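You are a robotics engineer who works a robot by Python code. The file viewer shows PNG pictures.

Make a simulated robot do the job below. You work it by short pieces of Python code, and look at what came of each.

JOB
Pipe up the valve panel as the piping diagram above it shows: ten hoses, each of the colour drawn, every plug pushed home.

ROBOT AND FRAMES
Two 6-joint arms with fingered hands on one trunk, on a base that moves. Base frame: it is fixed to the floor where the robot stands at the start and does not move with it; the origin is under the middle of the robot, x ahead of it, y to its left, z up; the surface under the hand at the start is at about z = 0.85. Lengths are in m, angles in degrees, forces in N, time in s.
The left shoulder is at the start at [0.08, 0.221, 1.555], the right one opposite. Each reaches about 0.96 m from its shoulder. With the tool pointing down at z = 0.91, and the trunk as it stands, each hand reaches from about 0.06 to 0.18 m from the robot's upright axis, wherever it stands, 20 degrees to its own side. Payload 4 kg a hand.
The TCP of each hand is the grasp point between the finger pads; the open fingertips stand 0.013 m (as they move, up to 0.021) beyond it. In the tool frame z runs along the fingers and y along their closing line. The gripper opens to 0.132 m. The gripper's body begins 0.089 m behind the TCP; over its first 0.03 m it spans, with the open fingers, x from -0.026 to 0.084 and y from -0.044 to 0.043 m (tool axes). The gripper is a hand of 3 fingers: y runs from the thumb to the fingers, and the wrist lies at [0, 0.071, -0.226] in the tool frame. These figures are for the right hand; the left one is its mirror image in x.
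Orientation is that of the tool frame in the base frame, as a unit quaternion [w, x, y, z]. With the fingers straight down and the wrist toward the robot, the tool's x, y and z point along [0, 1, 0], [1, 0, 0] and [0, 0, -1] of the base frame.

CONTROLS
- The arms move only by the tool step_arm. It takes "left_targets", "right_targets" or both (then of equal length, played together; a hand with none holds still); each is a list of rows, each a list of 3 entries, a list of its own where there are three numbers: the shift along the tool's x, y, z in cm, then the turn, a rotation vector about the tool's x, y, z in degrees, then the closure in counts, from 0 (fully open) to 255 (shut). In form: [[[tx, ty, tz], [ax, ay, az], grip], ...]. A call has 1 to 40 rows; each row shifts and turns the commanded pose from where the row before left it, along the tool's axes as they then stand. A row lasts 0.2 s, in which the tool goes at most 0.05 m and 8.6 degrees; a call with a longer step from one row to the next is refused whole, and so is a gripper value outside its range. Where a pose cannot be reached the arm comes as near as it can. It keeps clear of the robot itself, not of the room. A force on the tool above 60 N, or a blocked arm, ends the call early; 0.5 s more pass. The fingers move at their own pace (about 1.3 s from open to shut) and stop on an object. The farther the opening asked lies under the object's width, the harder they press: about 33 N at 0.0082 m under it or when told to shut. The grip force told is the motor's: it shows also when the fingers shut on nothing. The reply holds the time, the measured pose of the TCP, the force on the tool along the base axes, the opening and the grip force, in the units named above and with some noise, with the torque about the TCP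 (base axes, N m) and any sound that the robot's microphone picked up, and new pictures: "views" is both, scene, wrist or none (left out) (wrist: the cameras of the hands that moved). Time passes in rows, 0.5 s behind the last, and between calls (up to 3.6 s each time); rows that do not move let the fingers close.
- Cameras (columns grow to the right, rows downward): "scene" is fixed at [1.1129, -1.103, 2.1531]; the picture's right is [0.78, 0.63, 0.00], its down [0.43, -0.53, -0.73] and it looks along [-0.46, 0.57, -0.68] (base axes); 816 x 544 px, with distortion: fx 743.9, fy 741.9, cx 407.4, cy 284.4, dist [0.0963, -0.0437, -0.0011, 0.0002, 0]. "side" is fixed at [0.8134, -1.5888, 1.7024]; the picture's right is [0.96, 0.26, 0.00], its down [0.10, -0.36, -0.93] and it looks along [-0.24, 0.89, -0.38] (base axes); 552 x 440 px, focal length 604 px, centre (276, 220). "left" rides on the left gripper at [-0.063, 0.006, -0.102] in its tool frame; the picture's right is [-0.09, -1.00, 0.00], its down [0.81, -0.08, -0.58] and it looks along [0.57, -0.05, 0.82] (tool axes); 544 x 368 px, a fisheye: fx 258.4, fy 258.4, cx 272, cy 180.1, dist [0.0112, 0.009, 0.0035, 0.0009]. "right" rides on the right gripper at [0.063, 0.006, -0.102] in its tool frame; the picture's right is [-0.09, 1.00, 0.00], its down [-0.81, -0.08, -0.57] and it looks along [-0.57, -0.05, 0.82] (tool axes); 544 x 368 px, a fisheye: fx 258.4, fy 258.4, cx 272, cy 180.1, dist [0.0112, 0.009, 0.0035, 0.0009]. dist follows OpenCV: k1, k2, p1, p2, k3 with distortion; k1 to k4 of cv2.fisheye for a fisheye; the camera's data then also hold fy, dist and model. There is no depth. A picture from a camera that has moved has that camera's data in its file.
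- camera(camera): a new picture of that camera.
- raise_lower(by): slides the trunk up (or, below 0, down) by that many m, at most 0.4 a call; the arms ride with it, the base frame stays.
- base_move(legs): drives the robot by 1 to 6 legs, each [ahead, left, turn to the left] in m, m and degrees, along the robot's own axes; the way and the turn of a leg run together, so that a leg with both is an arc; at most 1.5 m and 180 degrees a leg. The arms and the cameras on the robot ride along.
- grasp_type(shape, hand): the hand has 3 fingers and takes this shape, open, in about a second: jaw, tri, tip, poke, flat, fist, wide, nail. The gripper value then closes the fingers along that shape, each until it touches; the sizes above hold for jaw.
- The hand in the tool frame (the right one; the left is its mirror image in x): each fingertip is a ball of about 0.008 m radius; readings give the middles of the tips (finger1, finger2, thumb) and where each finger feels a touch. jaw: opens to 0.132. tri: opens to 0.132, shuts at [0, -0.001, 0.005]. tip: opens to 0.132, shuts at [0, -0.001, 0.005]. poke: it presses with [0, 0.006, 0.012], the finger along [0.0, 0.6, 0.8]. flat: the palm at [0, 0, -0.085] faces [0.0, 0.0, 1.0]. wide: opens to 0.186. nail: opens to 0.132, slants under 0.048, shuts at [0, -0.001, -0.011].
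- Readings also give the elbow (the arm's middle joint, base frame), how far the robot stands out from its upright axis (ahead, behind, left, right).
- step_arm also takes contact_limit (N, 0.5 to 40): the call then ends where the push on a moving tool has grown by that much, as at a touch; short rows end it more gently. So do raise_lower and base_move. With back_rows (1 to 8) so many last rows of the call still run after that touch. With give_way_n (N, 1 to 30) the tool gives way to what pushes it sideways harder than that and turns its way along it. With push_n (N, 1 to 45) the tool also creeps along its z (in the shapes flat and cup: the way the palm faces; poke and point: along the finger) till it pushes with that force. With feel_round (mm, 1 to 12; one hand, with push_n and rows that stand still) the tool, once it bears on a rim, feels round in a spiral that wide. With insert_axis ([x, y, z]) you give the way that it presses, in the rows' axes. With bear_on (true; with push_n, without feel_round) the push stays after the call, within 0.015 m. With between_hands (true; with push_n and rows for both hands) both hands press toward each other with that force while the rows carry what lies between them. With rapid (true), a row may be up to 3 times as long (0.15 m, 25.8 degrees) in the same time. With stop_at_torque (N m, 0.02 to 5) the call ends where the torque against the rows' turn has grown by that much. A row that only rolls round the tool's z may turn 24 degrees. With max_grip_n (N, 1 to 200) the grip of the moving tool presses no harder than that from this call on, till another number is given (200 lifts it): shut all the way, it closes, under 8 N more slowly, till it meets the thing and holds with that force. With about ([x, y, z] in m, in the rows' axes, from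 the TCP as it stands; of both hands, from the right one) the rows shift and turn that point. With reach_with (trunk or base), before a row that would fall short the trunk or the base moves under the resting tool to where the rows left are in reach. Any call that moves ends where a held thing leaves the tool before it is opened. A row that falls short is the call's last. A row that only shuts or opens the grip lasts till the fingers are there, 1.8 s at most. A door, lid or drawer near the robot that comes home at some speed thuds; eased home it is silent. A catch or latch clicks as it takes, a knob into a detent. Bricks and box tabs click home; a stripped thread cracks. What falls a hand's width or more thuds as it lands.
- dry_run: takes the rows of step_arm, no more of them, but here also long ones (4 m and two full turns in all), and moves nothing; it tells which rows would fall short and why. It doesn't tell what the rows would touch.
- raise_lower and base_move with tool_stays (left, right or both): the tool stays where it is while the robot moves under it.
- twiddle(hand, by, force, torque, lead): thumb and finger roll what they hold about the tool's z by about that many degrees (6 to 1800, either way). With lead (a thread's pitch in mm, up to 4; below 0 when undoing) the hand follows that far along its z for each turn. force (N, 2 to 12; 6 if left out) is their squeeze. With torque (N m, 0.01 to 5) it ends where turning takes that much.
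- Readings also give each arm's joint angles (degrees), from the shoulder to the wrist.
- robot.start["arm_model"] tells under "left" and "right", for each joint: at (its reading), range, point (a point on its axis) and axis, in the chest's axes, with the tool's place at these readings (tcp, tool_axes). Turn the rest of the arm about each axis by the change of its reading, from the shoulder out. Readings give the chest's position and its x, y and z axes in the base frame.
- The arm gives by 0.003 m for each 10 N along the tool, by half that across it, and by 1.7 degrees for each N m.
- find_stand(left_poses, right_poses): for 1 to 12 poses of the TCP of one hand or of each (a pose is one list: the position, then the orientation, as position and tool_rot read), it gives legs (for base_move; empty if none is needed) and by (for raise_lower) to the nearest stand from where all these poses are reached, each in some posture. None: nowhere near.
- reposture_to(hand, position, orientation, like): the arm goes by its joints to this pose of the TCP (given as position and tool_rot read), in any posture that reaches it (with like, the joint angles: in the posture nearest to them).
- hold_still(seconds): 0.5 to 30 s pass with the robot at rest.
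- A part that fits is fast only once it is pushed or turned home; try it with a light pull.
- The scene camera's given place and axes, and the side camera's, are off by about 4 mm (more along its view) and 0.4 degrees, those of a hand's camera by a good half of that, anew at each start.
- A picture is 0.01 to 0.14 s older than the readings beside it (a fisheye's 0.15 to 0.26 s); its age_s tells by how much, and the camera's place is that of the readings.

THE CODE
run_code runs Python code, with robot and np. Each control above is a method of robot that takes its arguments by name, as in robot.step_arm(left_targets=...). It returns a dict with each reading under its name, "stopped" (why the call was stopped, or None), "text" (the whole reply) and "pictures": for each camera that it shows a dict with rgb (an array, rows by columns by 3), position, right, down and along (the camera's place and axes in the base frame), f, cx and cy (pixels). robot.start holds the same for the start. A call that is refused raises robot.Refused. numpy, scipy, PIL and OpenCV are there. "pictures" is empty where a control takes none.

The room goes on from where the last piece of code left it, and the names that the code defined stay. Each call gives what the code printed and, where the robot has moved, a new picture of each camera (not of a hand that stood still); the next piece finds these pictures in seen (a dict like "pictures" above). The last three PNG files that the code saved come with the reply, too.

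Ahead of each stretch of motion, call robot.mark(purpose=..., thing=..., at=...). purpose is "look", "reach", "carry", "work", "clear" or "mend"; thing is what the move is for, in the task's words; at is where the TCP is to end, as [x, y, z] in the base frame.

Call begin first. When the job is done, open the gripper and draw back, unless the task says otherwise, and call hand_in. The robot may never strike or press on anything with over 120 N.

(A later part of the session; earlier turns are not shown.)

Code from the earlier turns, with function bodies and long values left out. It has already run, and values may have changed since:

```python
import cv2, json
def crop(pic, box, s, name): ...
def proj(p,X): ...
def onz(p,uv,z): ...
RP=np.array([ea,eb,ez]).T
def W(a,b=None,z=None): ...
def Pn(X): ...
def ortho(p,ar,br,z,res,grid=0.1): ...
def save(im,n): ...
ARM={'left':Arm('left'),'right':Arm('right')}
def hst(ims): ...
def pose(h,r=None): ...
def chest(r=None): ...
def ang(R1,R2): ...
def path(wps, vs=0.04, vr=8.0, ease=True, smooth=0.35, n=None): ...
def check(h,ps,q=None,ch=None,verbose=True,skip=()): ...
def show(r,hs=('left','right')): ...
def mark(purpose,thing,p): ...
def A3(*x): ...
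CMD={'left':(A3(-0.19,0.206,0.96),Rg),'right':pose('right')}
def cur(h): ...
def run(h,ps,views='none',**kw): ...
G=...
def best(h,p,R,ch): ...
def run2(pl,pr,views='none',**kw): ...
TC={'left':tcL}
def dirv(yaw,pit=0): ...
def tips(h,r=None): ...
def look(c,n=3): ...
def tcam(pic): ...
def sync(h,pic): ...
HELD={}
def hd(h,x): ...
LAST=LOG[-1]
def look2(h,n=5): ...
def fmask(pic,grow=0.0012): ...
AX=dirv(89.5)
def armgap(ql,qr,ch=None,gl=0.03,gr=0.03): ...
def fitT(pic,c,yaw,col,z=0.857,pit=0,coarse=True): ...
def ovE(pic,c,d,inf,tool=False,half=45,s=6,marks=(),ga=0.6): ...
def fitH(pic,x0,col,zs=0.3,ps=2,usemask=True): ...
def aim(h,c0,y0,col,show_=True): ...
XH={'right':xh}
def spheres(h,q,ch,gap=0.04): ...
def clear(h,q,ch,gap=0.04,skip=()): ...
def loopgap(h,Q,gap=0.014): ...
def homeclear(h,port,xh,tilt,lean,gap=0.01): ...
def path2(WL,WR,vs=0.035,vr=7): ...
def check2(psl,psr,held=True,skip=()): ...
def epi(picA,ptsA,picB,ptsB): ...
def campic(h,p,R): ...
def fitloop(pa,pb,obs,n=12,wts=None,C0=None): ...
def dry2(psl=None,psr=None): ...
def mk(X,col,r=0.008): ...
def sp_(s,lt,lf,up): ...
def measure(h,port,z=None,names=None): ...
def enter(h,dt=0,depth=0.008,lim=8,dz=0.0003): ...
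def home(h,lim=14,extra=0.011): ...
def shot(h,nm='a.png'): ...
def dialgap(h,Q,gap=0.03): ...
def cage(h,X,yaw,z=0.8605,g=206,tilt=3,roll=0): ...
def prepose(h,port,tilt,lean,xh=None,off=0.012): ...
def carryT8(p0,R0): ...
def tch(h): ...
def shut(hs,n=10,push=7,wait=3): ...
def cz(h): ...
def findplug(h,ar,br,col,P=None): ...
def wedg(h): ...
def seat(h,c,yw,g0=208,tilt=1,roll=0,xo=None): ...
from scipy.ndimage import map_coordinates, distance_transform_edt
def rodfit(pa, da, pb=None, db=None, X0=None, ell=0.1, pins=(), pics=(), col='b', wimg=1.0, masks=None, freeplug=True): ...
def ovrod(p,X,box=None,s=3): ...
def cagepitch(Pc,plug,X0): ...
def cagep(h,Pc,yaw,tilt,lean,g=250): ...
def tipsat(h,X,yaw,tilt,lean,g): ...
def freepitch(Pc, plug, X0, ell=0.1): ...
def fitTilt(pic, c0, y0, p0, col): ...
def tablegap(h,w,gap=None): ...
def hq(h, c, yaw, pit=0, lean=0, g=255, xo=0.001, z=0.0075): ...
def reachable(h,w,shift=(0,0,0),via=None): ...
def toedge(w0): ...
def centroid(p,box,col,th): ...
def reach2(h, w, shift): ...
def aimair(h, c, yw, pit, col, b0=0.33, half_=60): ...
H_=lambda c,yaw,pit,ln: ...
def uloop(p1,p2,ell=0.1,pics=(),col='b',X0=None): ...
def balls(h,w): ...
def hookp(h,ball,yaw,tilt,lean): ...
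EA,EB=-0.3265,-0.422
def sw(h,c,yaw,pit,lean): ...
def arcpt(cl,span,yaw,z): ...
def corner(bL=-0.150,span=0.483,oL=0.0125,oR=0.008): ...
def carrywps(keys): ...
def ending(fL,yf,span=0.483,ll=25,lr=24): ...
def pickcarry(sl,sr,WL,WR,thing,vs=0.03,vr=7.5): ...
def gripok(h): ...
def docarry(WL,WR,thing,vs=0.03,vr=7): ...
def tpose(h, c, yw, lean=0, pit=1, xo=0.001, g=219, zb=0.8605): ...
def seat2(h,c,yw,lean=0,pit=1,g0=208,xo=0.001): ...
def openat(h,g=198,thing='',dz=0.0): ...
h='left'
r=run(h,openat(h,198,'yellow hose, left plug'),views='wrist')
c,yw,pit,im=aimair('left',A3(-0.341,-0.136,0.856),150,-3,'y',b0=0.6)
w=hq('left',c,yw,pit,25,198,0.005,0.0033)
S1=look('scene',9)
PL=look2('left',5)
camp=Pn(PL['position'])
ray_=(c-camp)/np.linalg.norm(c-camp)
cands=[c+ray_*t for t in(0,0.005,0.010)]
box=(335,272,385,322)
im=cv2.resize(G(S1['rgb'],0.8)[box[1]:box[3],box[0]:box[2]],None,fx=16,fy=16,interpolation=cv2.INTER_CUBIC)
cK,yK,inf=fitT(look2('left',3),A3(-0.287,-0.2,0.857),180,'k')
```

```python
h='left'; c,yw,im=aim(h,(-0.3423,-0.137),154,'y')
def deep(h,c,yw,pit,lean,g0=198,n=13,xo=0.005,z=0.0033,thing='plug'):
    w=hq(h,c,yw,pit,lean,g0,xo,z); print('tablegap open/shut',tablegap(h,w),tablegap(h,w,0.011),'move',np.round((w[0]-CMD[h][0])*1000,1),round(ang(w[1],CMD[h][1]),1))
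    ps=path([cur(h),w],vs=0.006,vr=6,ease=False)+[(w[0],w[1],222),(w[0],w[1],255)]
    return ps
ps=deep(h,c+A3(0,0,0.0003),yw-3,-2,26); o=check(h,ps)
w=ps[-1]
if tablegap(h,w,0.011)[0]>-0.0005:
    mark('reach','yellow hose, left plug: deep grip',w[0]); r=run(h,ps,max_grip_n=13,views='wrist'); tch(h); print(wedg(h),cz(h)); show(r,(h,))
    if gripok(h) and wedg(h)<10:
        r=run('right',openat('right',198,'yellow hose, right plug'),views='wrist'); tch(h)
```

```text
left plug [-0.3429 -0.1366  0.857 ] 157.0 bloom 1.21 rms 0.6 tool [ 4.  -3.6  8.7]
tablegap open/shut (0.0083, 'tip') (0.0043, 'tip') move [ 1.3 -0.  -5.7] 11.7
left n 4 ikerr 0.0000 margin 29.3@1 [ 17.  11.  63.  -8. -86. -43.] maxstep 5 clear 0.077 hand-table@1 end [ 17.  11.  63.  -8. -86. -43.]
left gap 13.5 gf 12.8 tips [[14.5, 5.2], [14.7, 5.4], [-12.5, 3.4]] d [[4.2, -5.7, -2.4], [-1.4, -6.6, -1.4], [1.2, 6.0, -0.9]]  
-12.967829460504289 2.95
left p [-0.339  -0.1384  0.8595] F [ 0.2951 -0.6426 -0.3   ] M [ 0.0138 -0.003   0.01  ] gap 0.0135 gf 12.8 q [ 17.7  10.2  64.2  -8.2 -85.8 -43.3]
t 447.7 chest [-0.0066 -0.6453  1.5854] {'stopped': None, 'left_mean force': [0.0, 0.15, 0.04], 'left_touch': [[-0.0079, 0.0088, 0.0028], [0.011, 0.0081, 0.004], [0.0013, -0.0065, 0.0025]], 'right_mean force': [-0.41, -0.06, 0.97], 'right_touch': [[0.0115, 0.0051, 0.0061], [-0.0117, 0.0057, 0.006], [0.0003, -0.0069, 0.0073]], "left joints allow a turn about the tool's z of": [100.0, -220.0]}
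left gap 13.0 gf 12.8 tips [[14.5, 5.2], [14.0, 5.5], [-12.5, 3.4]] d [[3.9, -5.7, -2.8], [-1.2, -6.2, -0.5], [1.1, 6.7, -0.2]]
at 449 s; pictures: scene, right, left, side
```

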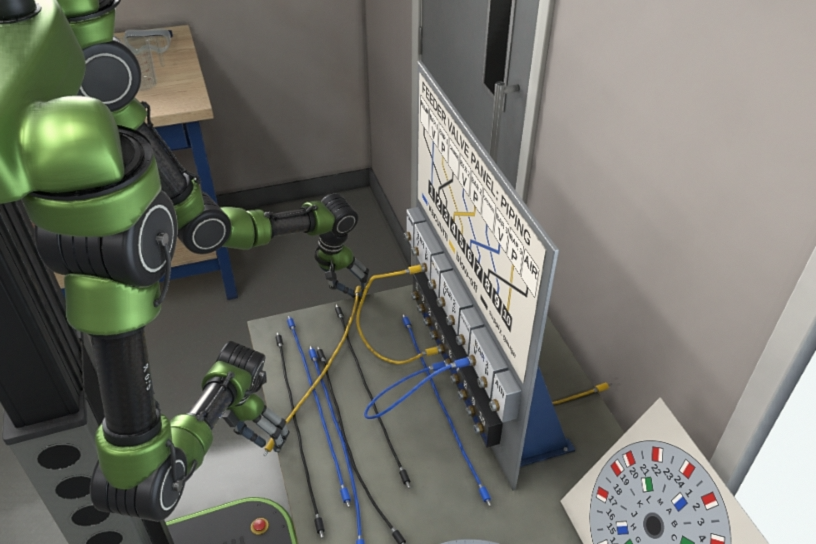

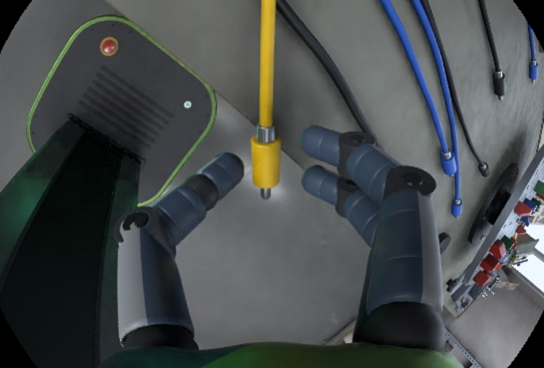

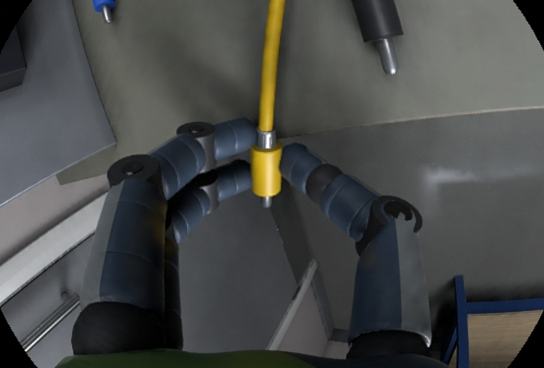

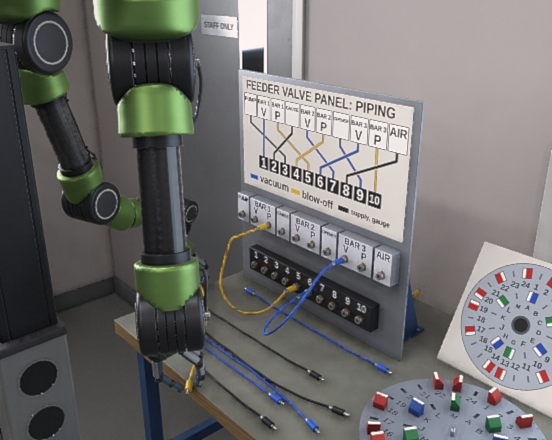

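```python
h='right'; cR,yR,im=aim(h,(0.046,-0.431),-37,'y'); save(im,'a.png')
psR=deep(h,cR+A3(0,0,-0.0003),yR,-1,24); check(h,psR)
XH['left']=np.array([5.,0.5,3.3,0,0]); XH['right']=np.array([-5.,0,3.3,0,0])
for h in XH: HELD[h]=hd(h,XH[h])
def dw(h,c,yaw,pit,lean): return hq(h,A3(*c),yaw,pit,lean,255,0.005,0.0033)
for tilt,lean in((6,0),(6,3),(6,5),(4,3)): print(tilt,lean,homeclear('left','B4',XH['left'],tilt,lean))
for tilt,lean in((2,10),(2,15),(2,20),(2,25)): print(tilt,lean,homeclear('right','T6',XH['right'],tilt,lean))
preL=prepose('left','B4',3,3); ql=best('left',preL[0],preL[1],chest()); print(np.round(ql),loopgap('left',[ql]))
for c_ in((0.17,-0.30,1.02),(0.20,-0.31,1.0),(0.15,-0.33,1.0),(0.22,-0.33,0.98)):
    for yw_,ln in((45,20),(45,30),(60,25)):
        w=dw('right',c_,yw_,8,ln); q=best('right',w[0],w[1],chest()); print(c_,yw_,ln,None if q is None else (np.round(q),int(ARM['right'].margin(q)),armgap(ql,q),loopgap('right',[q])[0]))
```

```text
right plug [ 0.0407 -0.4309  0.857 ] -43.1 bloom -0.48 rms 0.66 tool [ 0.1 -3.7  8. ]
tablegap open/shut (0.0063, 'tip') (0.0029, 'tip') move [-4.2  3.1 -5.6] 5.6
right n 4 ikerr 0.0000 margin 43.0@0 [-58. -21.  96.  17. -72.  94.] maxstep 3 clear 0.079 hand-table@1 end [-58. -21.  95.  16. -71.  97.]
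6 0 (24, (0.0025, 'flange', 'T4'))
6 3 (25, (-0.0003, 'flange', 'T4'))
6 5 (26, (-0.0013, 'flange', 'T4'))
4 3 (24, (-0.005, 'flange', 'T4'))
2 10 (2, (0.0067, 'finger', 'topblk'))
2 15 (4, (0.0067, 'finger', 'topblk'))
2 20 (5, (0.0067, 'finger', 'topblk'))
2 25 (7, (0.0067, 'finger', 'topblk'))
[-25.  25.  55. -35. -94. -63.] (0.013, 'finger', 'h3', 0, array([-0.028, -0.076,  0.933]))
(0.17, -0.3, 1.02) 45 20 (array([ -14.,  -22.,  123.,  -18., -115.,  -34.]), 0, (np.float64(0.139), 'fore', 'wrist'), 0.08)
(0.17, -0.3, 1.02) 45 30 (array([  -8.,  -27.,  126.,  -13., -102.,  -38.]), 12, (np.float64(0.171), 'fore', 'wrist'), 0.081)
(0.17, -0.3, 1.02) 60 25 (array([  -8.,  -25.,  125.,  -17., -103.,  -54.]), 11, (np.float64(0.167), 'fore', 'wrist'), 0.081)
(0.2, -0.31, 1.0) 45 20 (array([  -7.,  -24.,  122.,  -19., -109.,  -40.]), 6, (np.float64(0.166), 'fore', 'wrist'), 0.096)
(0.2, -0.31, 1.0) 45 30 (array([  0., -29., 124., -13., -96., -45.]), 18, (np.float64(0.2), 'fore', 'wrist'), 0.099)
(0.2, -0.31, 1.0) 60 25 (array([ -0., -27., 123., -17., -97., -60.]), 17, (np.float64(0.195), 'fore', 'wrist'), 0.097)
(0.15, -0.33, 1.0) 45 20 (array([ -21.,  -25.,  123.,  -16., -112.,  -26.]), 2, (np.float64(0.124), 'fore', 'wrist'), 0.091)
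(0.15, -0.33, 1.0) 45 30 (array([-16., -31., 125., -12., -99., -29.]), 16, (np.float64(0.151), 'elbow', 'wrist'), 0.093)
(0.15, -0.33, 1.0) 60 25 (array([ -15.,  -29.,  125.,  -16., -101.,  -45.]), 14, (np.float64(0.15), 'elbow', 'wrist'), 0.093)
(0.22, -0.33, 0.98) 45 20 (array([  -3.,  -28.,  121.,  -19., -103.,  -43.]), 12, (np.float64(0.188), 'fore', 'wrist'), 0.118)
(0.22, -0.33, 0.98) 45 30 (array([  7., -32., 122., -13., -90., -50.]), 24, (np.float64(0.215), 'shoulder', 'shoulder'), 0.122)
(0.22, -0.33, 0.98) 60 25 (array([  6., -30., 122., -17., -91., -64.]), 23, (np.float64(0.215), 'shoulder', 'shoulder'), 0.12)
at 449 s; pictures: a.png
```

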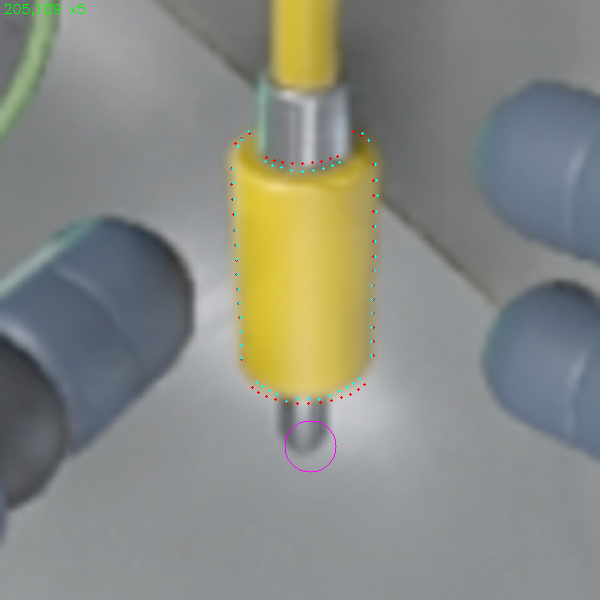

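```python
h='right'; c,yw,pit,im=aimair(h,cR,-40,-4,'y',b0=0.6)
def scenecheck(h,c,yw,pit,ts=(-0.005,0,0.005),cam='scene',hw=22):
    S=look(cam,9); camp=CMD[h][0]+CMD[h][1]@np.array(TC[h]['position']); ray_=(c-camp)/np.linalg.norm(c-camp); u=proj(S,W(c)); box=(int(u[0]-hw),int(u[1]-hw),int(u[0]+hw),int(u[1]+hw))
    im=cv2.resize(G(S['rgb'],0.8)[box[1]:box[3],box[0]:box[2]],None,fx=16,fy=16,interpolation=cv2.INTER_CUBIC)
    for t,col in zip(ts,((255,0,0),(0,255,0),(0,0,255))):
        for s in(-0.013,0,0.013):
            q=proj(S,W(c+ray_*t+s*dirv(yw,pit))); cv2.circle(im,tuple(int(v) for v in (q-box[:2]+0.5)*16),3,col,-1)
    return im
save(hst([im,scenecheck(h,c,yw,pit),scenecheck(h,c,yw,pit,cam='side')]),'a.png')
```

```text
right tool [-1.9 -3.9 12.  -5.9  2.8] [(np.float64(8.1), np.float64(0.05), 0.24), (np.float64(10.7), np.float64(0.4), 0.25), (np.float64(11.7), np.float64(0.52), 0.26), (np.float64(12.0), np.float64(0.57), 0.27)] plug [ 0.0431 -0.431   0.8533] yaw -41.7 pitch -6.2
at 449 s; pictures: none, as the robot has not moved
```

View a.png

```text
The path a.png is not an absolute path, it should start with `/`. Maybe you meant /a.png?
```

```python
save(hst([im,scenecheck(h,c,yw,pit),scenecheck(h,c,yw,pit,cam='side')]),'chk.png')
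cR,yR,pR=c,yw,pit
for ln in(24,28,32): 
    w=hq(h,cR+A3(0,0,0.0004),yR,-4,ln,198,0.005,0.0033); print(ln,tablegap(h,w),tablegap(h,w,0.011),reachable(h,w))
```

```text
24 (0.0029, 'tip') (-0.0003, 'tip') ok
28 (0.0043, 'tip') (0.0007, 'tip') ok
32 (0.0058, 'tip') (0.0016, 'tip') ok
at 449 s; pictures: scene, side
```

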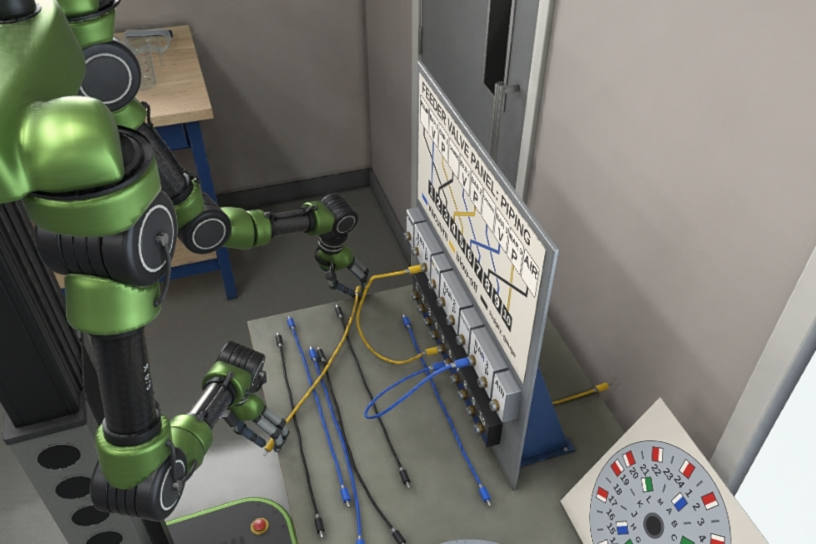

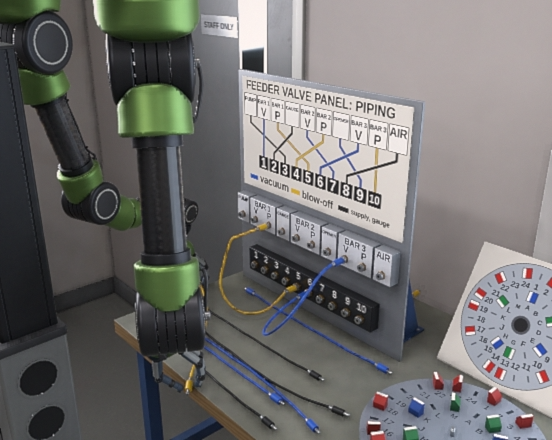

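```python
h='right'; psR=deep(h,cR+A3(0,0,0.0006),yR,-4,30)
preL=prepose('left','B4',3,1)
WL=[dw('left',(-0.327,-0.170,0.912),148,9,25),dw('left',(-0.205,-0.262,0.95),132,8,24),dw('left',(-0.090,-0.190,0.946),102,5,12),(preL[0]-0.022*AX+A3(0,0,0.002),preL[1],255),preL]
WR=[dw('right',(0.066,-0.412,0.922),-30,9,27),dw('right',(0.185,-0.385,0.965),8,9,24),dw('right',(0.215,-0.345,0.99),35,8,24),dw('right',(0.203,-0.318,1.0),45,8,25),dw('right',(0.2,-0.312,1.0),46,8,25)]
pl,pr=path2([cur('left')]+WL,[psR[-1]]+WR,vs=0.036,vr=7)
ol,orr=check2([cur('left')]*len(psR)+pl,psR+pr,skip=('B4',)); ok=dry2([cur('left')]*len(psR)+pl,psR+pr); print(np.round(ol['m']),np.round(orr['m'])); print([loopgap('left',[q])[0] for q in ol['Q']])
```

```text
tablegap open/shut (0.0052, 'tip') (0.0013, 'tip') move [-2.   2.6 -8.3] 8.1
left n 24 ikerr 0.0000 margin 10.9@18 [ -25.    1.   91.  -25. -104.  -54.] maxstep 11 clear 0.009 finger-B5@23 end [-26.  26.  53. -36. -94. -62.]
right n 24 ikerr 0.0000 margin 9.8@14 [ -19.  -34.  122.   -7. -105.    8.] maxstep 14 clear 0.077 hand-table@1 end [  -4.  -27.  124.  -16. -102.  -43.]
arms ((np.float64(0.113), 'elbow', 'wrist'), 6) loops (0.012, 'finger', 'h3', 23, array([-0.028, -0.076,  0.933])) (0.099, 'finger', 'h8', 23, array([ 0.129, -0.209,  0.99 ]))
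span [0.487 0.486 0.468 0.445 0.421 0.38  0.344 0.352] max 0.487
left row max 3.4 cm 7.1 deg; right row max 2.6 cm 6.4 deg; 
dry: every row is in reach
[29. 29. 29. 29. 28. 27. 25. 24. 23. 22. 20. 19. 18. 17. 16. 14. 12. 11. 11. 12. 13. 17. 19. 21.] [44. 42. 42. 42. 44. 35. 25. 19. 16. 13. 11. 10. 10. 10. 10. 10. 11. 12. 13. 13. 13. 13. 13. 13.]
[0.108, 0.108, 0.108, 0.108, 0.107, 0.104, 0.103, 0.107, 0.098, 0.087, 0.078, 0.073, 0.068, 0.062, 0.053, 0.044, 0.046, 0.044, 0.036, 0.027, 0.037, 0.021, 0.013, 0.012]
at 449 s; pictures: scene, side
```

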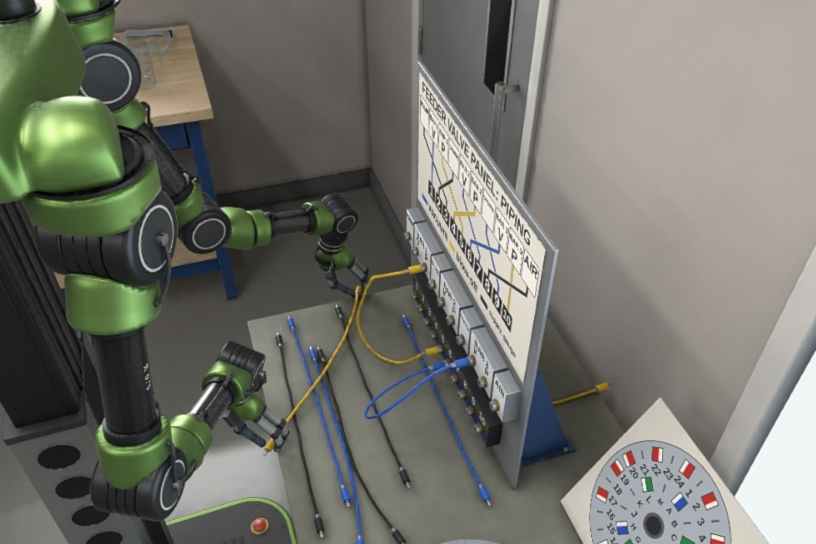

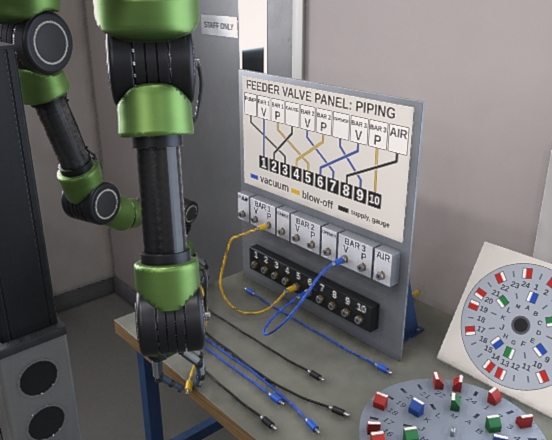

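```python
h='right'; mark('reach','yellow hose, right plug: deep grip',psR[-1][0]); r=run(h,psR,max_grip_n=13); tch(h); print(wedg(h),cz(h)); tch('left'); print(wedg('left'))
if gripok(h) and -20<wedg(h)<8 and gripok('left'):
    pl,pr=path2([cur('left')]+WL,[cur('right')]+WR,vs=0.036,vr=7)
    mark('carry','yellow hose to port 4',preL[0]); r=run2(pl,pr,views='wrist'); show(r); tch('left'); tch('right'); print(wedg('left'),wedg('right'))
```

```text
right gap 6.3 gf 11.6 tips [[6.5, 3.2], [7.3, 2.4], [-4.4, -0.1]] d [[-5.0, -0.9, 7.8], None, None]  
99 99
left gap 13.6 gf 12.8 tips [[13.4, 3.8], [13.1, 4.4], [-12.5, 3.4]] d [[3.7, -4.2, -0.8], [-1.4, -6.7, 0.1], [1.0, 6.1, -1.5]]  
-9.389812788454776
at 452 s; pictures: scene, right, side
```

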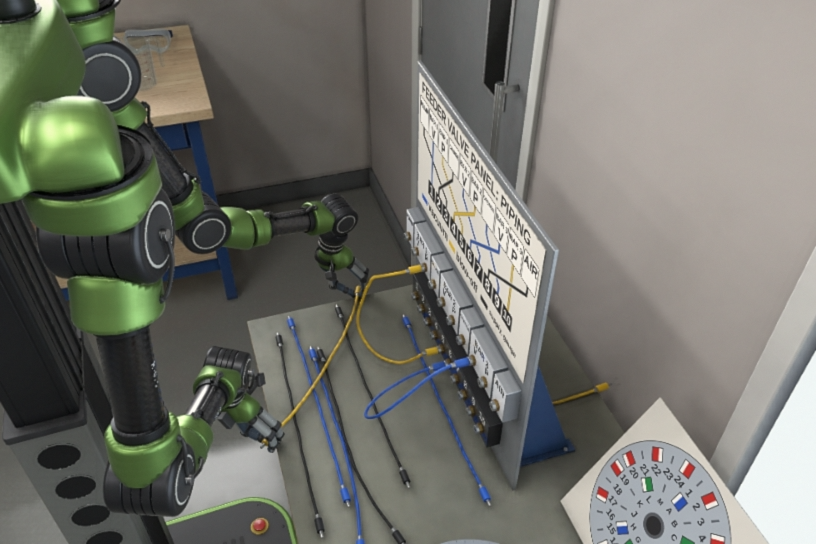

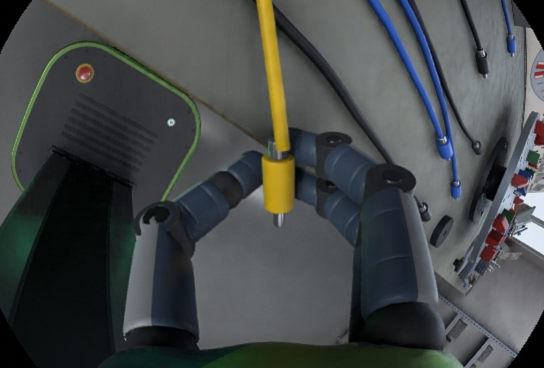

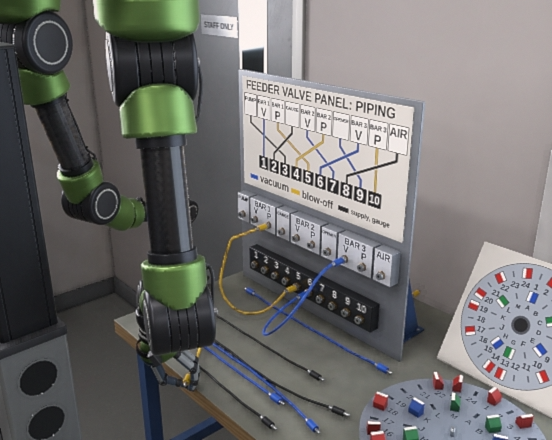

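```python
show(LAST,('right',)); h='right'; p,R=CMD[h][:2]; p2=p-R[:,2]*0.004
mark('mend','yellow hose, right plug: open and grip anew',p2)
r=run(h,[(p,R,235),(p-R[:,2]*0.001,R,215),(p2,R,198),(p2,R,198)],views='wrist'); show(r,(h,)); tch('left')
```

```text
right p [ 0.0394 -0.4292  0.8577] F [-0.1083  0.1681  1.6   ] M [ 0.0637 -0.0065 -0.01  ] gap 0.0063 gf 11.6 q [-65.7 -21.6  95.    8.8 -66.5 104.9]
t 451.6 chest [-0.0067 -0.645   1.5854] {'stopped': None, 'left_mean force': [0.31, -0.31, 0.1], 'left_touch': [[-0.0082, 0.0092, 0.003], [0.0109, 0.0064, 0.0045], [0.0011, -0.0064, 0.0019]], 'right_mean force': [-0.01, 0.17, -0.12], 'right_touch': [[0.007, 0.0056, 0.011], None, None], "right joints allow a turn about the tool's z of": [40.0, -90.0]}
right p [ 0.0388 -0.4298  0.8613] F [0.1737 0.4689 0.7   ] M [ 0.0084  0.0054 -0.03  ] gap 0.0292 gf 0.1 q [-66.3 -21.7  95.4   8.8 -66.9 105.5]
t 453.1 chest [-0.0066 -0.645   1.5854] {'stopped': None, 'left_touch': [[-0.0081, 0.009, 0.0031], [0.0114, 0.0064, 0.0045], [0.0013, -0.007, 0.0024]], "right joints allow a turn about the tool's z of": [40.0, -90.0]}
left gap 13.6 gf 12.7 tips [[13.4, 3.8], [13.1, 4.4], [-12.5, 3.4]] d [[3.8, -4.4, -0.7], [-0.9, -6.7, 0.1], [1.2, 5.5, -1.0]]
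at 453 s; pictures: scene, right, side
```

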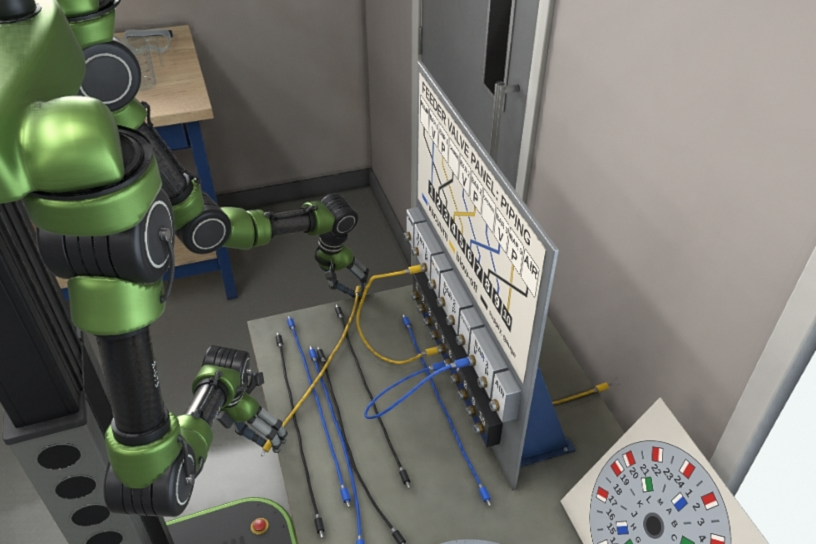

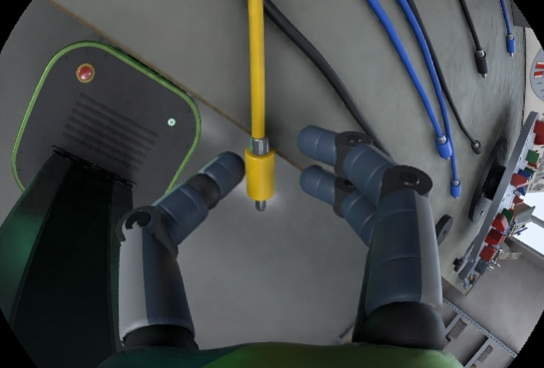

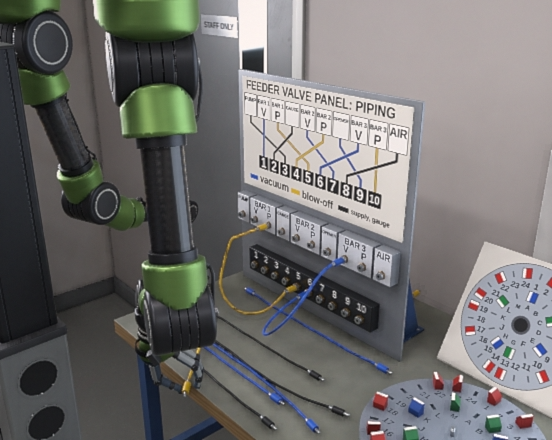

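```python
h='right'; c0=CMD[h][0]+CMD[h][1]@A3(-0.004,-0.005,0.005)
c,yw,pit,im=aimair(h,c0,-42,-4,'y',b0=0.6)
def scenecheck(h,c,yw,pit,ts=(-0.005,0,0.005),cam='scene',hw=18,s=14):
    S=look(cam,9); camp=CMD[h][0]+CMD[h][1]@np.array(TC[h]['position']); ray_=(c-camp)/np.linalg.norm(c-camp); u=proj(S,W(c)); box=(int(u[0]-hw),int(u[1]-hw),int(u[0]+hw),int(u[1]+hw))
    im=cv2.resize(G(S['rgb'],0.8)[box[1]:box[3],box[0]:box[2]],None,fx=s,fy=s,interpolation=cv2.INTER_CUBIC); px=lambda X:tuple(int(v) for v in (proj(S,W(X))-box[:2]+0.5)*s)
    for t,col in zip(ts,((255,0,0),(0,255,0),(0,0,255))):
        for k in(-0.013,0,0.013): cv2.circle(im,px(c+ray_*t+k*dirv(yw,pit)),3,col,-1)
    for X in tips(h): cv2.circle(im,px(X),int(s*0.008*S['f']/np.linalg.norm(W(X)-S['position'])),(255,0,255),1)
    return im
save(hst([im,scenecheck(h,c,yw,pit),scenecheck(h,c,yw,pit,cam='side')]),'a.png')
c2,y2,im2=aim(h,c[:2],yw,'y')
```

```text
right tool [-5.2 -7.1  6.  -6.2  2. ] [(np.float64(3.5), np.float64(0.2), 0.42), (np.float64(5.2), np.float64(0.45), 0.44), (np.float64(5.8), np.float64(0.53), 0.45), (np.float64(6.0), np.float64(0.56), 0.45)] plug [ 0.0408 -0.4356  0.8507] yaw -46.3 pitch -8.9
right plug [ 0.0364 -0.4352  0.857 ] -49.3 bloom -1.21 rms 0.79 tool [-1.3 -6.3 -0.6]
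at 453 s; pictures: a.png
```

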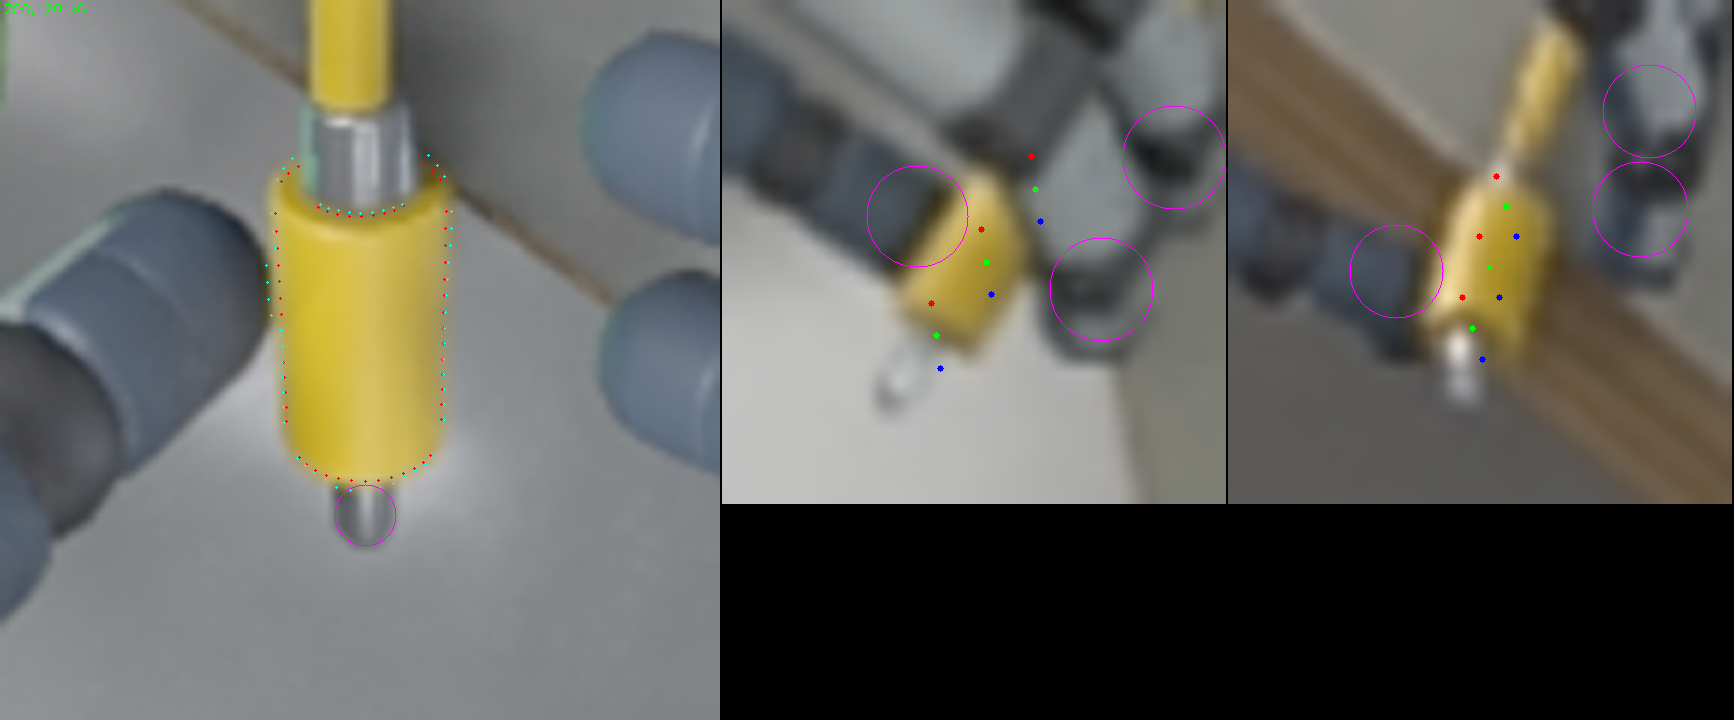

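```python
def widthz(P,cc,dd,gam=1.0,verbose=False):
    # measured minus modelled half width (px) of the plug, by unmixing against the colours just inside and outside each edge; cc, dd in the tool frame
    T=tcam(P); cam=np.array(T['position']); im=(P['rgb'].astype(float)/255)**gam; out=[]; fm=fmask(P,0.0)
    for s in np.linspace(-0.006,0.008,8):
        X=cc+s*dd; v=X-cam; v=v-dd*(v@dd); dist=np.linalg.norm(v); v/=dist; n=np.cross(v,dd); al=np.arcsin(0.007/dist); e=[]
        for sg in(-1,1):
            Y=X+0.007*(sg*n*np.cos(al)-v*np.sin(al)); u=proj(T,Y); ax=proj(T,Y+0.001*dd)-u; ax/=np.linalg.norm(ax); nn=np.array([-ax[1],ax[0]]); nn*=np.sign(nn@(u-proj(T,X)))
            t=np.arange(-6,6.01,0.25); Q=u+t[:,None]*nn; C=np.array([map_coordinates(im[...,k],[Q[:,1],Q[:,0]],order=1) for k in range(3)]).T
            gr=np.linalg.norm(np.diff(cv2.GaussianBlur(C,(1,5),0),axis=0),axis=1); tm=(t[1:]+t[:-1])/2; gr[abs(tm)>3]=0; t0=(tm*gr**3).sum()/(gr**3).sum()
            fg=C[(t>t0-3)&(t<t0-2)].mean(0); bg=C[(t>t0+2)&(t<t0+3)].mean(0); a_=(C-bg)@(fg-bg)/((fg-bg)@(fg-bg)); m=(t>=t0-2)&(t<=t0+2)
            bad=map_coordinates(fm.astype(float),[Q[m|((t>t0)&(t<t0+3))][:,1],Q[m|((t>t0)&(t<t0+3))][:,0]],order=0).max()>0
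            e.append(np.nan if bad else t[m][0]-0.125+np.clip(a_[m],0,1).sum()*0.25)
        out.append(e)
    out=np.array(out)
    if verbose: print(np.round(out.T,2))
    return np.nanmedian(out.mean(1)),258*0.007/np.linalg.norm(cc-cam)
PR=look2('right',7); sync('right',PR); pt,Rt=PR['tcp']
for gam in(1,2.2):
    print('R now, at z=6.0:',widthz(PR,*hd('right',[-5.2,-7.1,6,-6.2,2]),gam,True))
    print('L before, at z=8.7:',widthz(PL,*hd('left',[4,-3.6,8.7,-13,3]),gam,True))
```

```text
[[0.42 0.38 0.1  0.09 0.19 0.15 0.32 0.37]
 [1.21 1.08 1.19 1.38 3.03 0.42 0.69 0.83]]
R now, at z=6.0: (np.float64(0.687181003828087), np.float64(13.51000182693494))
[[ 0.17  0.28  0.29  0.26  0.31  0.32  0.35  0.3 ]
 [-0.13 -0.66 -1.29 -0.93 -0.08  0.62  0.7   0.81]]
L before, at z=8.7: (np.float64(0.0662936012698111), np.float64(13.852929917788066))
[[ 0.13  0.13 -0.14 -0.16  0.16  0.19  0.38  0.43]
 [ 0.73  0.58  0.59  0.65  2.54  0.85  1.23  1.31]]
R now, at z=6.0: (np.float64(0.4755723826945091), np.float64(13.51000182693494))
[[-0.25 -0.21 -0.26 -0.49 -0.36 -0.28 -0.15 -0.28]
 [-1.65 -2.32 -2.47 -2.07 -1.28 -0.67 -0.41 -0.36]]
L before, at z=8.7: (np.float64(-0.8841035690208421), np.float64(13.852929917788066))
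at 453 s; pictures: none, as the robot has not moved
```

```python
h='right'; cR=pt+Rt@A3(-0.0027,-0.0066,0.002); print(cR)
psR=deep(h,cR,-46,-5,31,z=0.0043); o=check(h,psR)
if dry2(None,psR):
    mark('mend','yellow hose, right plug: deep grip',psR[-1][0]); r=run(h,psR,max_grip_n=13); tch(h); print(wedg(h),cz(h)); tch('left'); print(wedg('left'))
    if gripok(h) and -18<wedg(h)<9 and gripok('left'):
        pl,pr=path2([cur('left')]+WL,[cur('right')]+WR,vs=0.036,vr=7)
        mark('carry','yellow hose to port 4',preL[0]); r=run2(pl,pr,views='wrist'); show(r); tch('left'); tch('right'); print(wedg('left'),wedg('right'))
```

```text
[ 0.038  -0.4352  0.8546]
tablegap open/shut (0.0076, 'tip') (0.0044, 'tip') move [-5.6 -2.7 -0.6] 4.4
right n 4 ikerr 0.0000 margin 39.1@1 [-68. -21.  94.   7. -65. 112.] maxstep 4 clear 0.079 hand-table@1 end [-68. -21.  94.   7. -65. 112.]
dry: every row is in reach
right gap 6.6 gf 9.2 tips [[8.9, 5.3], [10.0, 6.0], [-13.5, 3.8]] d [[-1.9, -3.7, 2.0], [0.8, -5.7, 2.8], [0.0, 6.5, 3.1]]  
26.387422212519454 7.475
left gap 13.6 gf 12.9 tips [[13.4, 3.8], [13.1, 4.4], [-12.5, 3.4]] d [[3.9, -3.9, -0.6], [-0.7, -6.4, 0.0], [0.8, 6.0, -1.7]]  
-10.09613753938887
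at 456 s; pictures: scene, right, side
```

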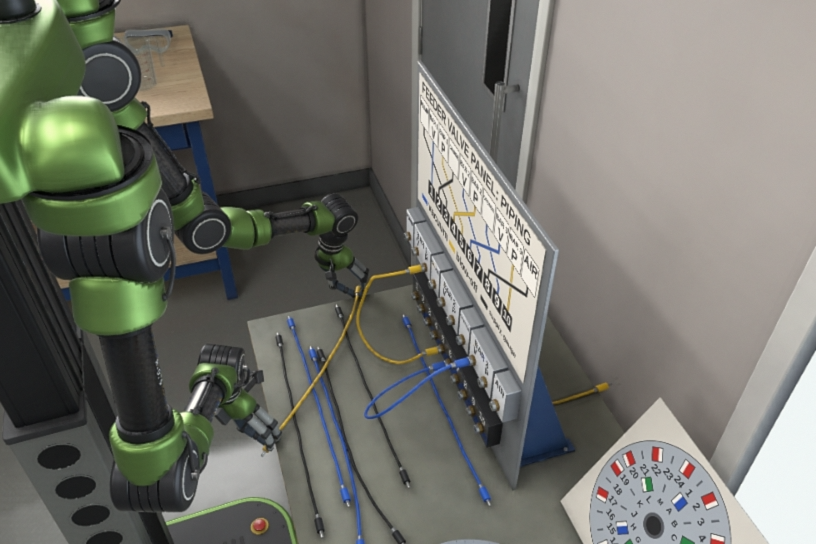

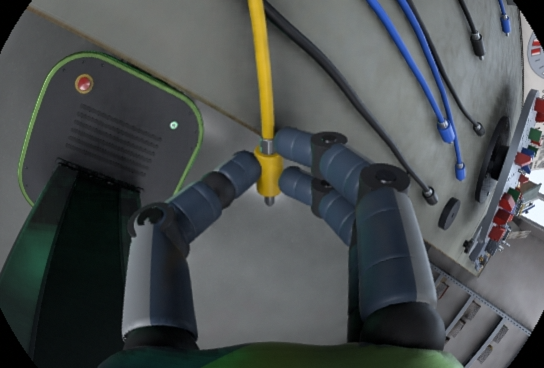

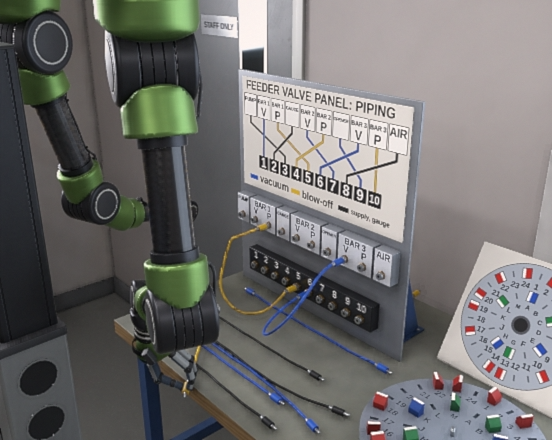

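```python
h='right'; Pg=look2(h,5); xh,inf=fitH(Pg,[-6,-1.5,10.5,0,-5],'y',ps=5); print('in grip',np.round(xh,1),inf['bloom'],inf['rms']); im0=ovE(Pg,*hd(h,xh),inf,True,half=50,s=6)
p,R=CMD[h][:2]; mark('mend','yellow hose, right plug: open and grip anew',p)
r=run(h,[(p,R,215),(p,R,198),(p,R,198)],views='wrist'); tch('left'); print(LAST['right_fingertips']); save(im0,'b.png')
```

```text
in grip [-7.  -2.6 10.4 -4.2  4. ] 0.01 0.39
left gap 13.6 gf 12.8 tips [[13.4, 3.8], [13.1, 4.4], [-12.5, 3.4]] d [[3.2, -4.2, -1.3], [-1.6, -5.1, -0.4], [1.5, 5.4, -1.4]]  
[[0.0125, 0.0225, 0.0043], [-0.0115, 0.0232, 0.0048], [-0.0001, -0.024, 0.0037]]
at 458 s; pictures: scene, right, side, b.png
```

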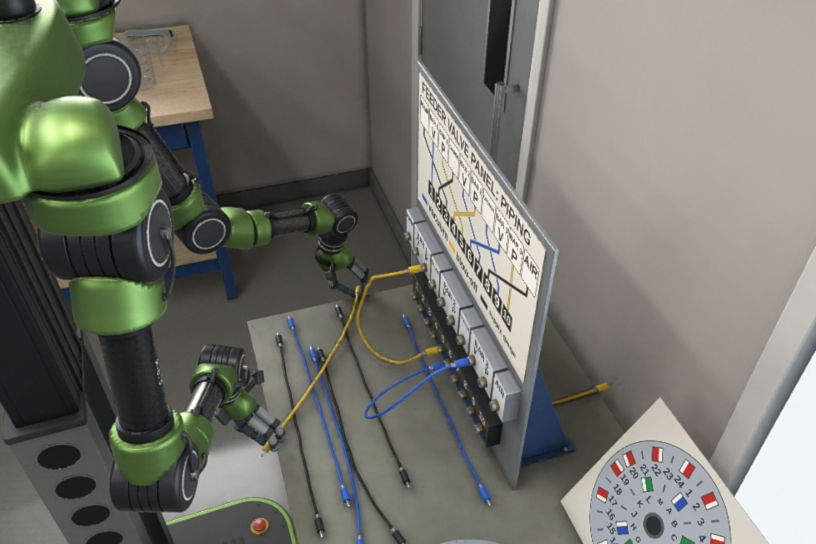

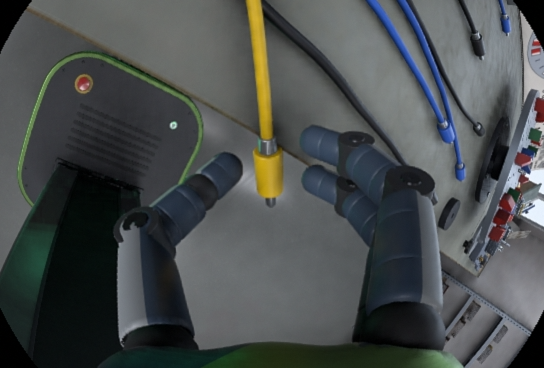

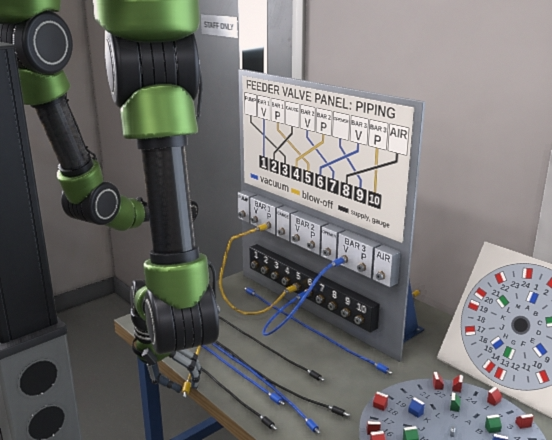

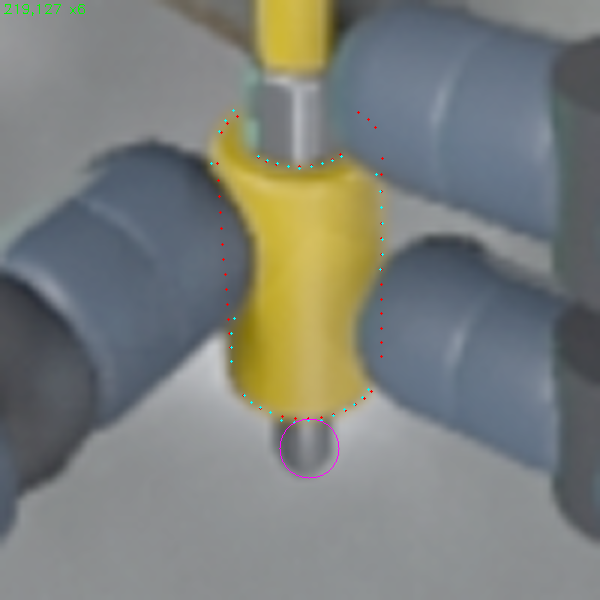

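```python
h='right'; c0=CMD[h][0]+CMD[h][1]@A3(-0.006,-0.002,0.009)
c,yw,pit,im=aimair(h,c0,-46,-8,'y',b0=0.6)
save(hst([im,scenecheck(h,c,yw,pit),scenecheck(h,c,yw,pit,cam='side')]),'a.png')
PR=look2('right',7); pt,Rt=PR['tcp']; print(widthz(PR,Rt.T@(c-pt),Rt.T@dirv(yw,pit),1,True))
```

```text
right tool [-7.9 -2.8 10.9 -2.9  4.2] [(np.float64(9.0), np.float64(0.33), 0.31), (np.float64(10.2), np.float64(0.48), 0.33), (np.float64(10.7), np.float64(0.53), 0.34), (np.float64(10.9), np.float64(0.56), 0.34)] plug [ 0.0398 -0.4356  0.8474] yaw -46.2 pitch -9.9
[[0.21 0.45 0.8  0.77 0.7  0.64 0.43 0.39]
 [0.55 0.56 0.57 0.6  0.86 0.89 0.7  0.84]]
(np.float64(0.6485492136869709), np.float64(13.000768352720636))
at 458 s; pictures: a.png
```

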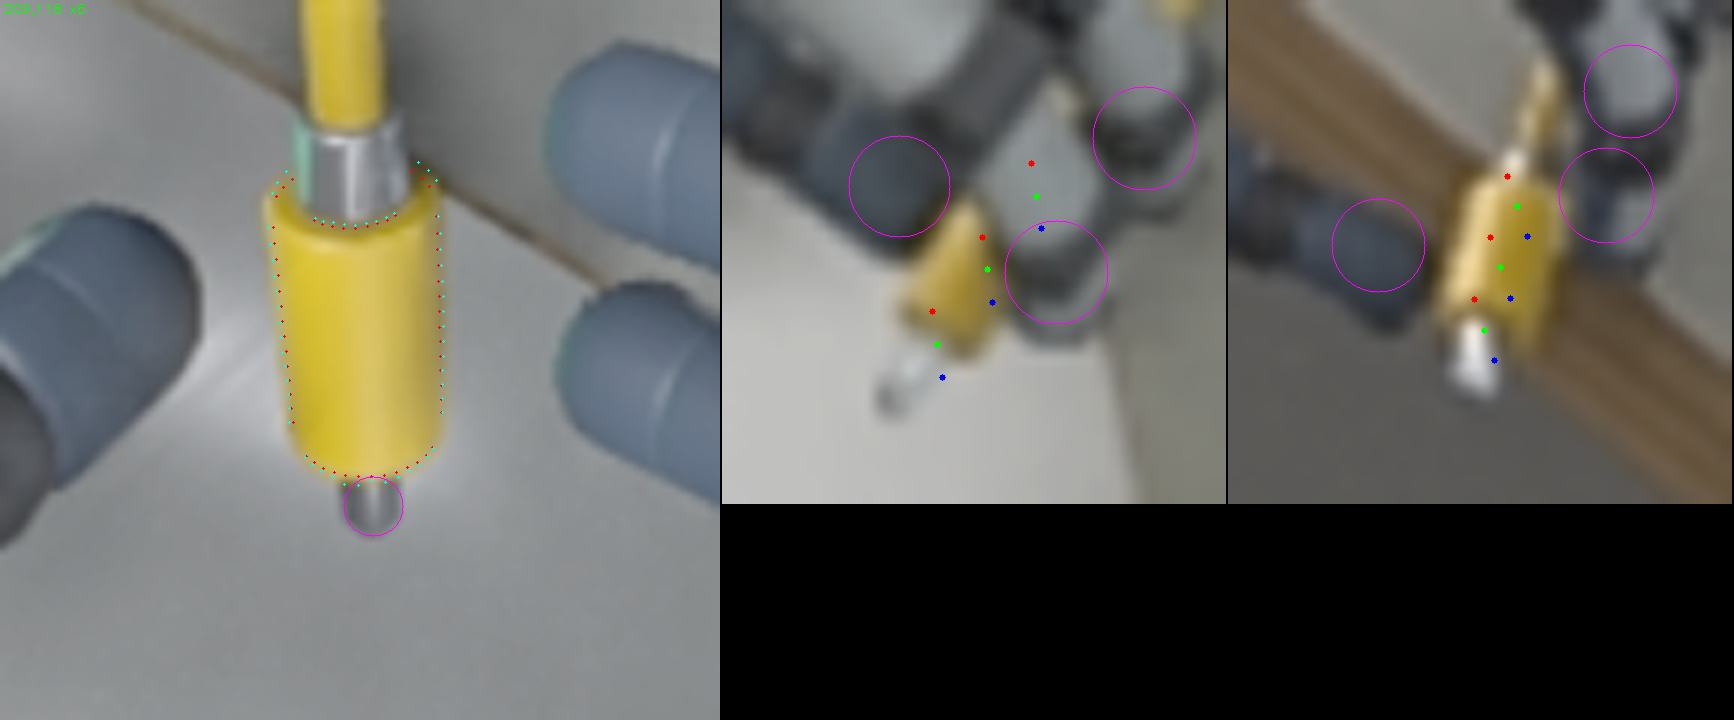

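```python
cR=pt+Rt@A3(-0.0076,-0.0027,0.0106); print(cR)
for ln in(31,36,40):
  for pit_,xo in((-9,0.005),(-13,0.005),(-9,0.004)):
    w=hq(h,cR,-46,pit_,ln,198,xo,0.0038); B=w[0]+np.array([[0.012,0.0135,0.005],[-0.012,0.0135,0.005],[0,-0.0135,0.0037]])@w[1].T
    d=np.hypot(np.maximum(0,EB-B[:,1]),np.maximum(0,B[:,2]-0.85)); print(ln,pit_,xo,np.round(d*1000,1),np.round(B[0],4),reachable(h,w))
print(onz(PR,np.array([[150.,65],[235,122],[300,159]]),0.85) if False else '')
im=ortho(PR,(-0.06,0.12),(-0.47,-0.37),0.85,0.0002,0.02); save(im,'a.png')
```

```text
[ 0.0395 -0.4354  0.8477]
31 -9 0.005 [ 6.7 10.5 16.7] [ 0.0379 -0.415   0.8567] ok
31 -13 0.005 [ 7.8 10.6 16.4] [ 0.0384 -0.4155  0.8578] ok
31 -9 0.004 [ 6.6 11.2 17.4] [ 0.0386 -0.4157  0.8566] ok
36 -9 0.005 [ 7.8 11.4 16.1] [ 0.0376 -0.4156  0.8578] ok
36 -13 0.005 [ 8.9 11.5 15.8] [ 0.0381 -0.4161  0.8589] ok
36 -9 0.004 [ 7.7 12.  16.9] [ 0.0383 -0.4163  0.8577] ok
40 -9 0.005 [ 8.7 12.2 15.7] [ 0.0373 -0.4161  0.8587] ok
40 -13 0.005 [ 9.7 12.2 15.4] [ 0.0379 -0.4166  0.8597] ok
40 -9 0.004 [ 8.5 12.7 16.4] [ 0.038  -0.4168  0.8585] ok
at 458 s; pictures: scene, side, a.png
```

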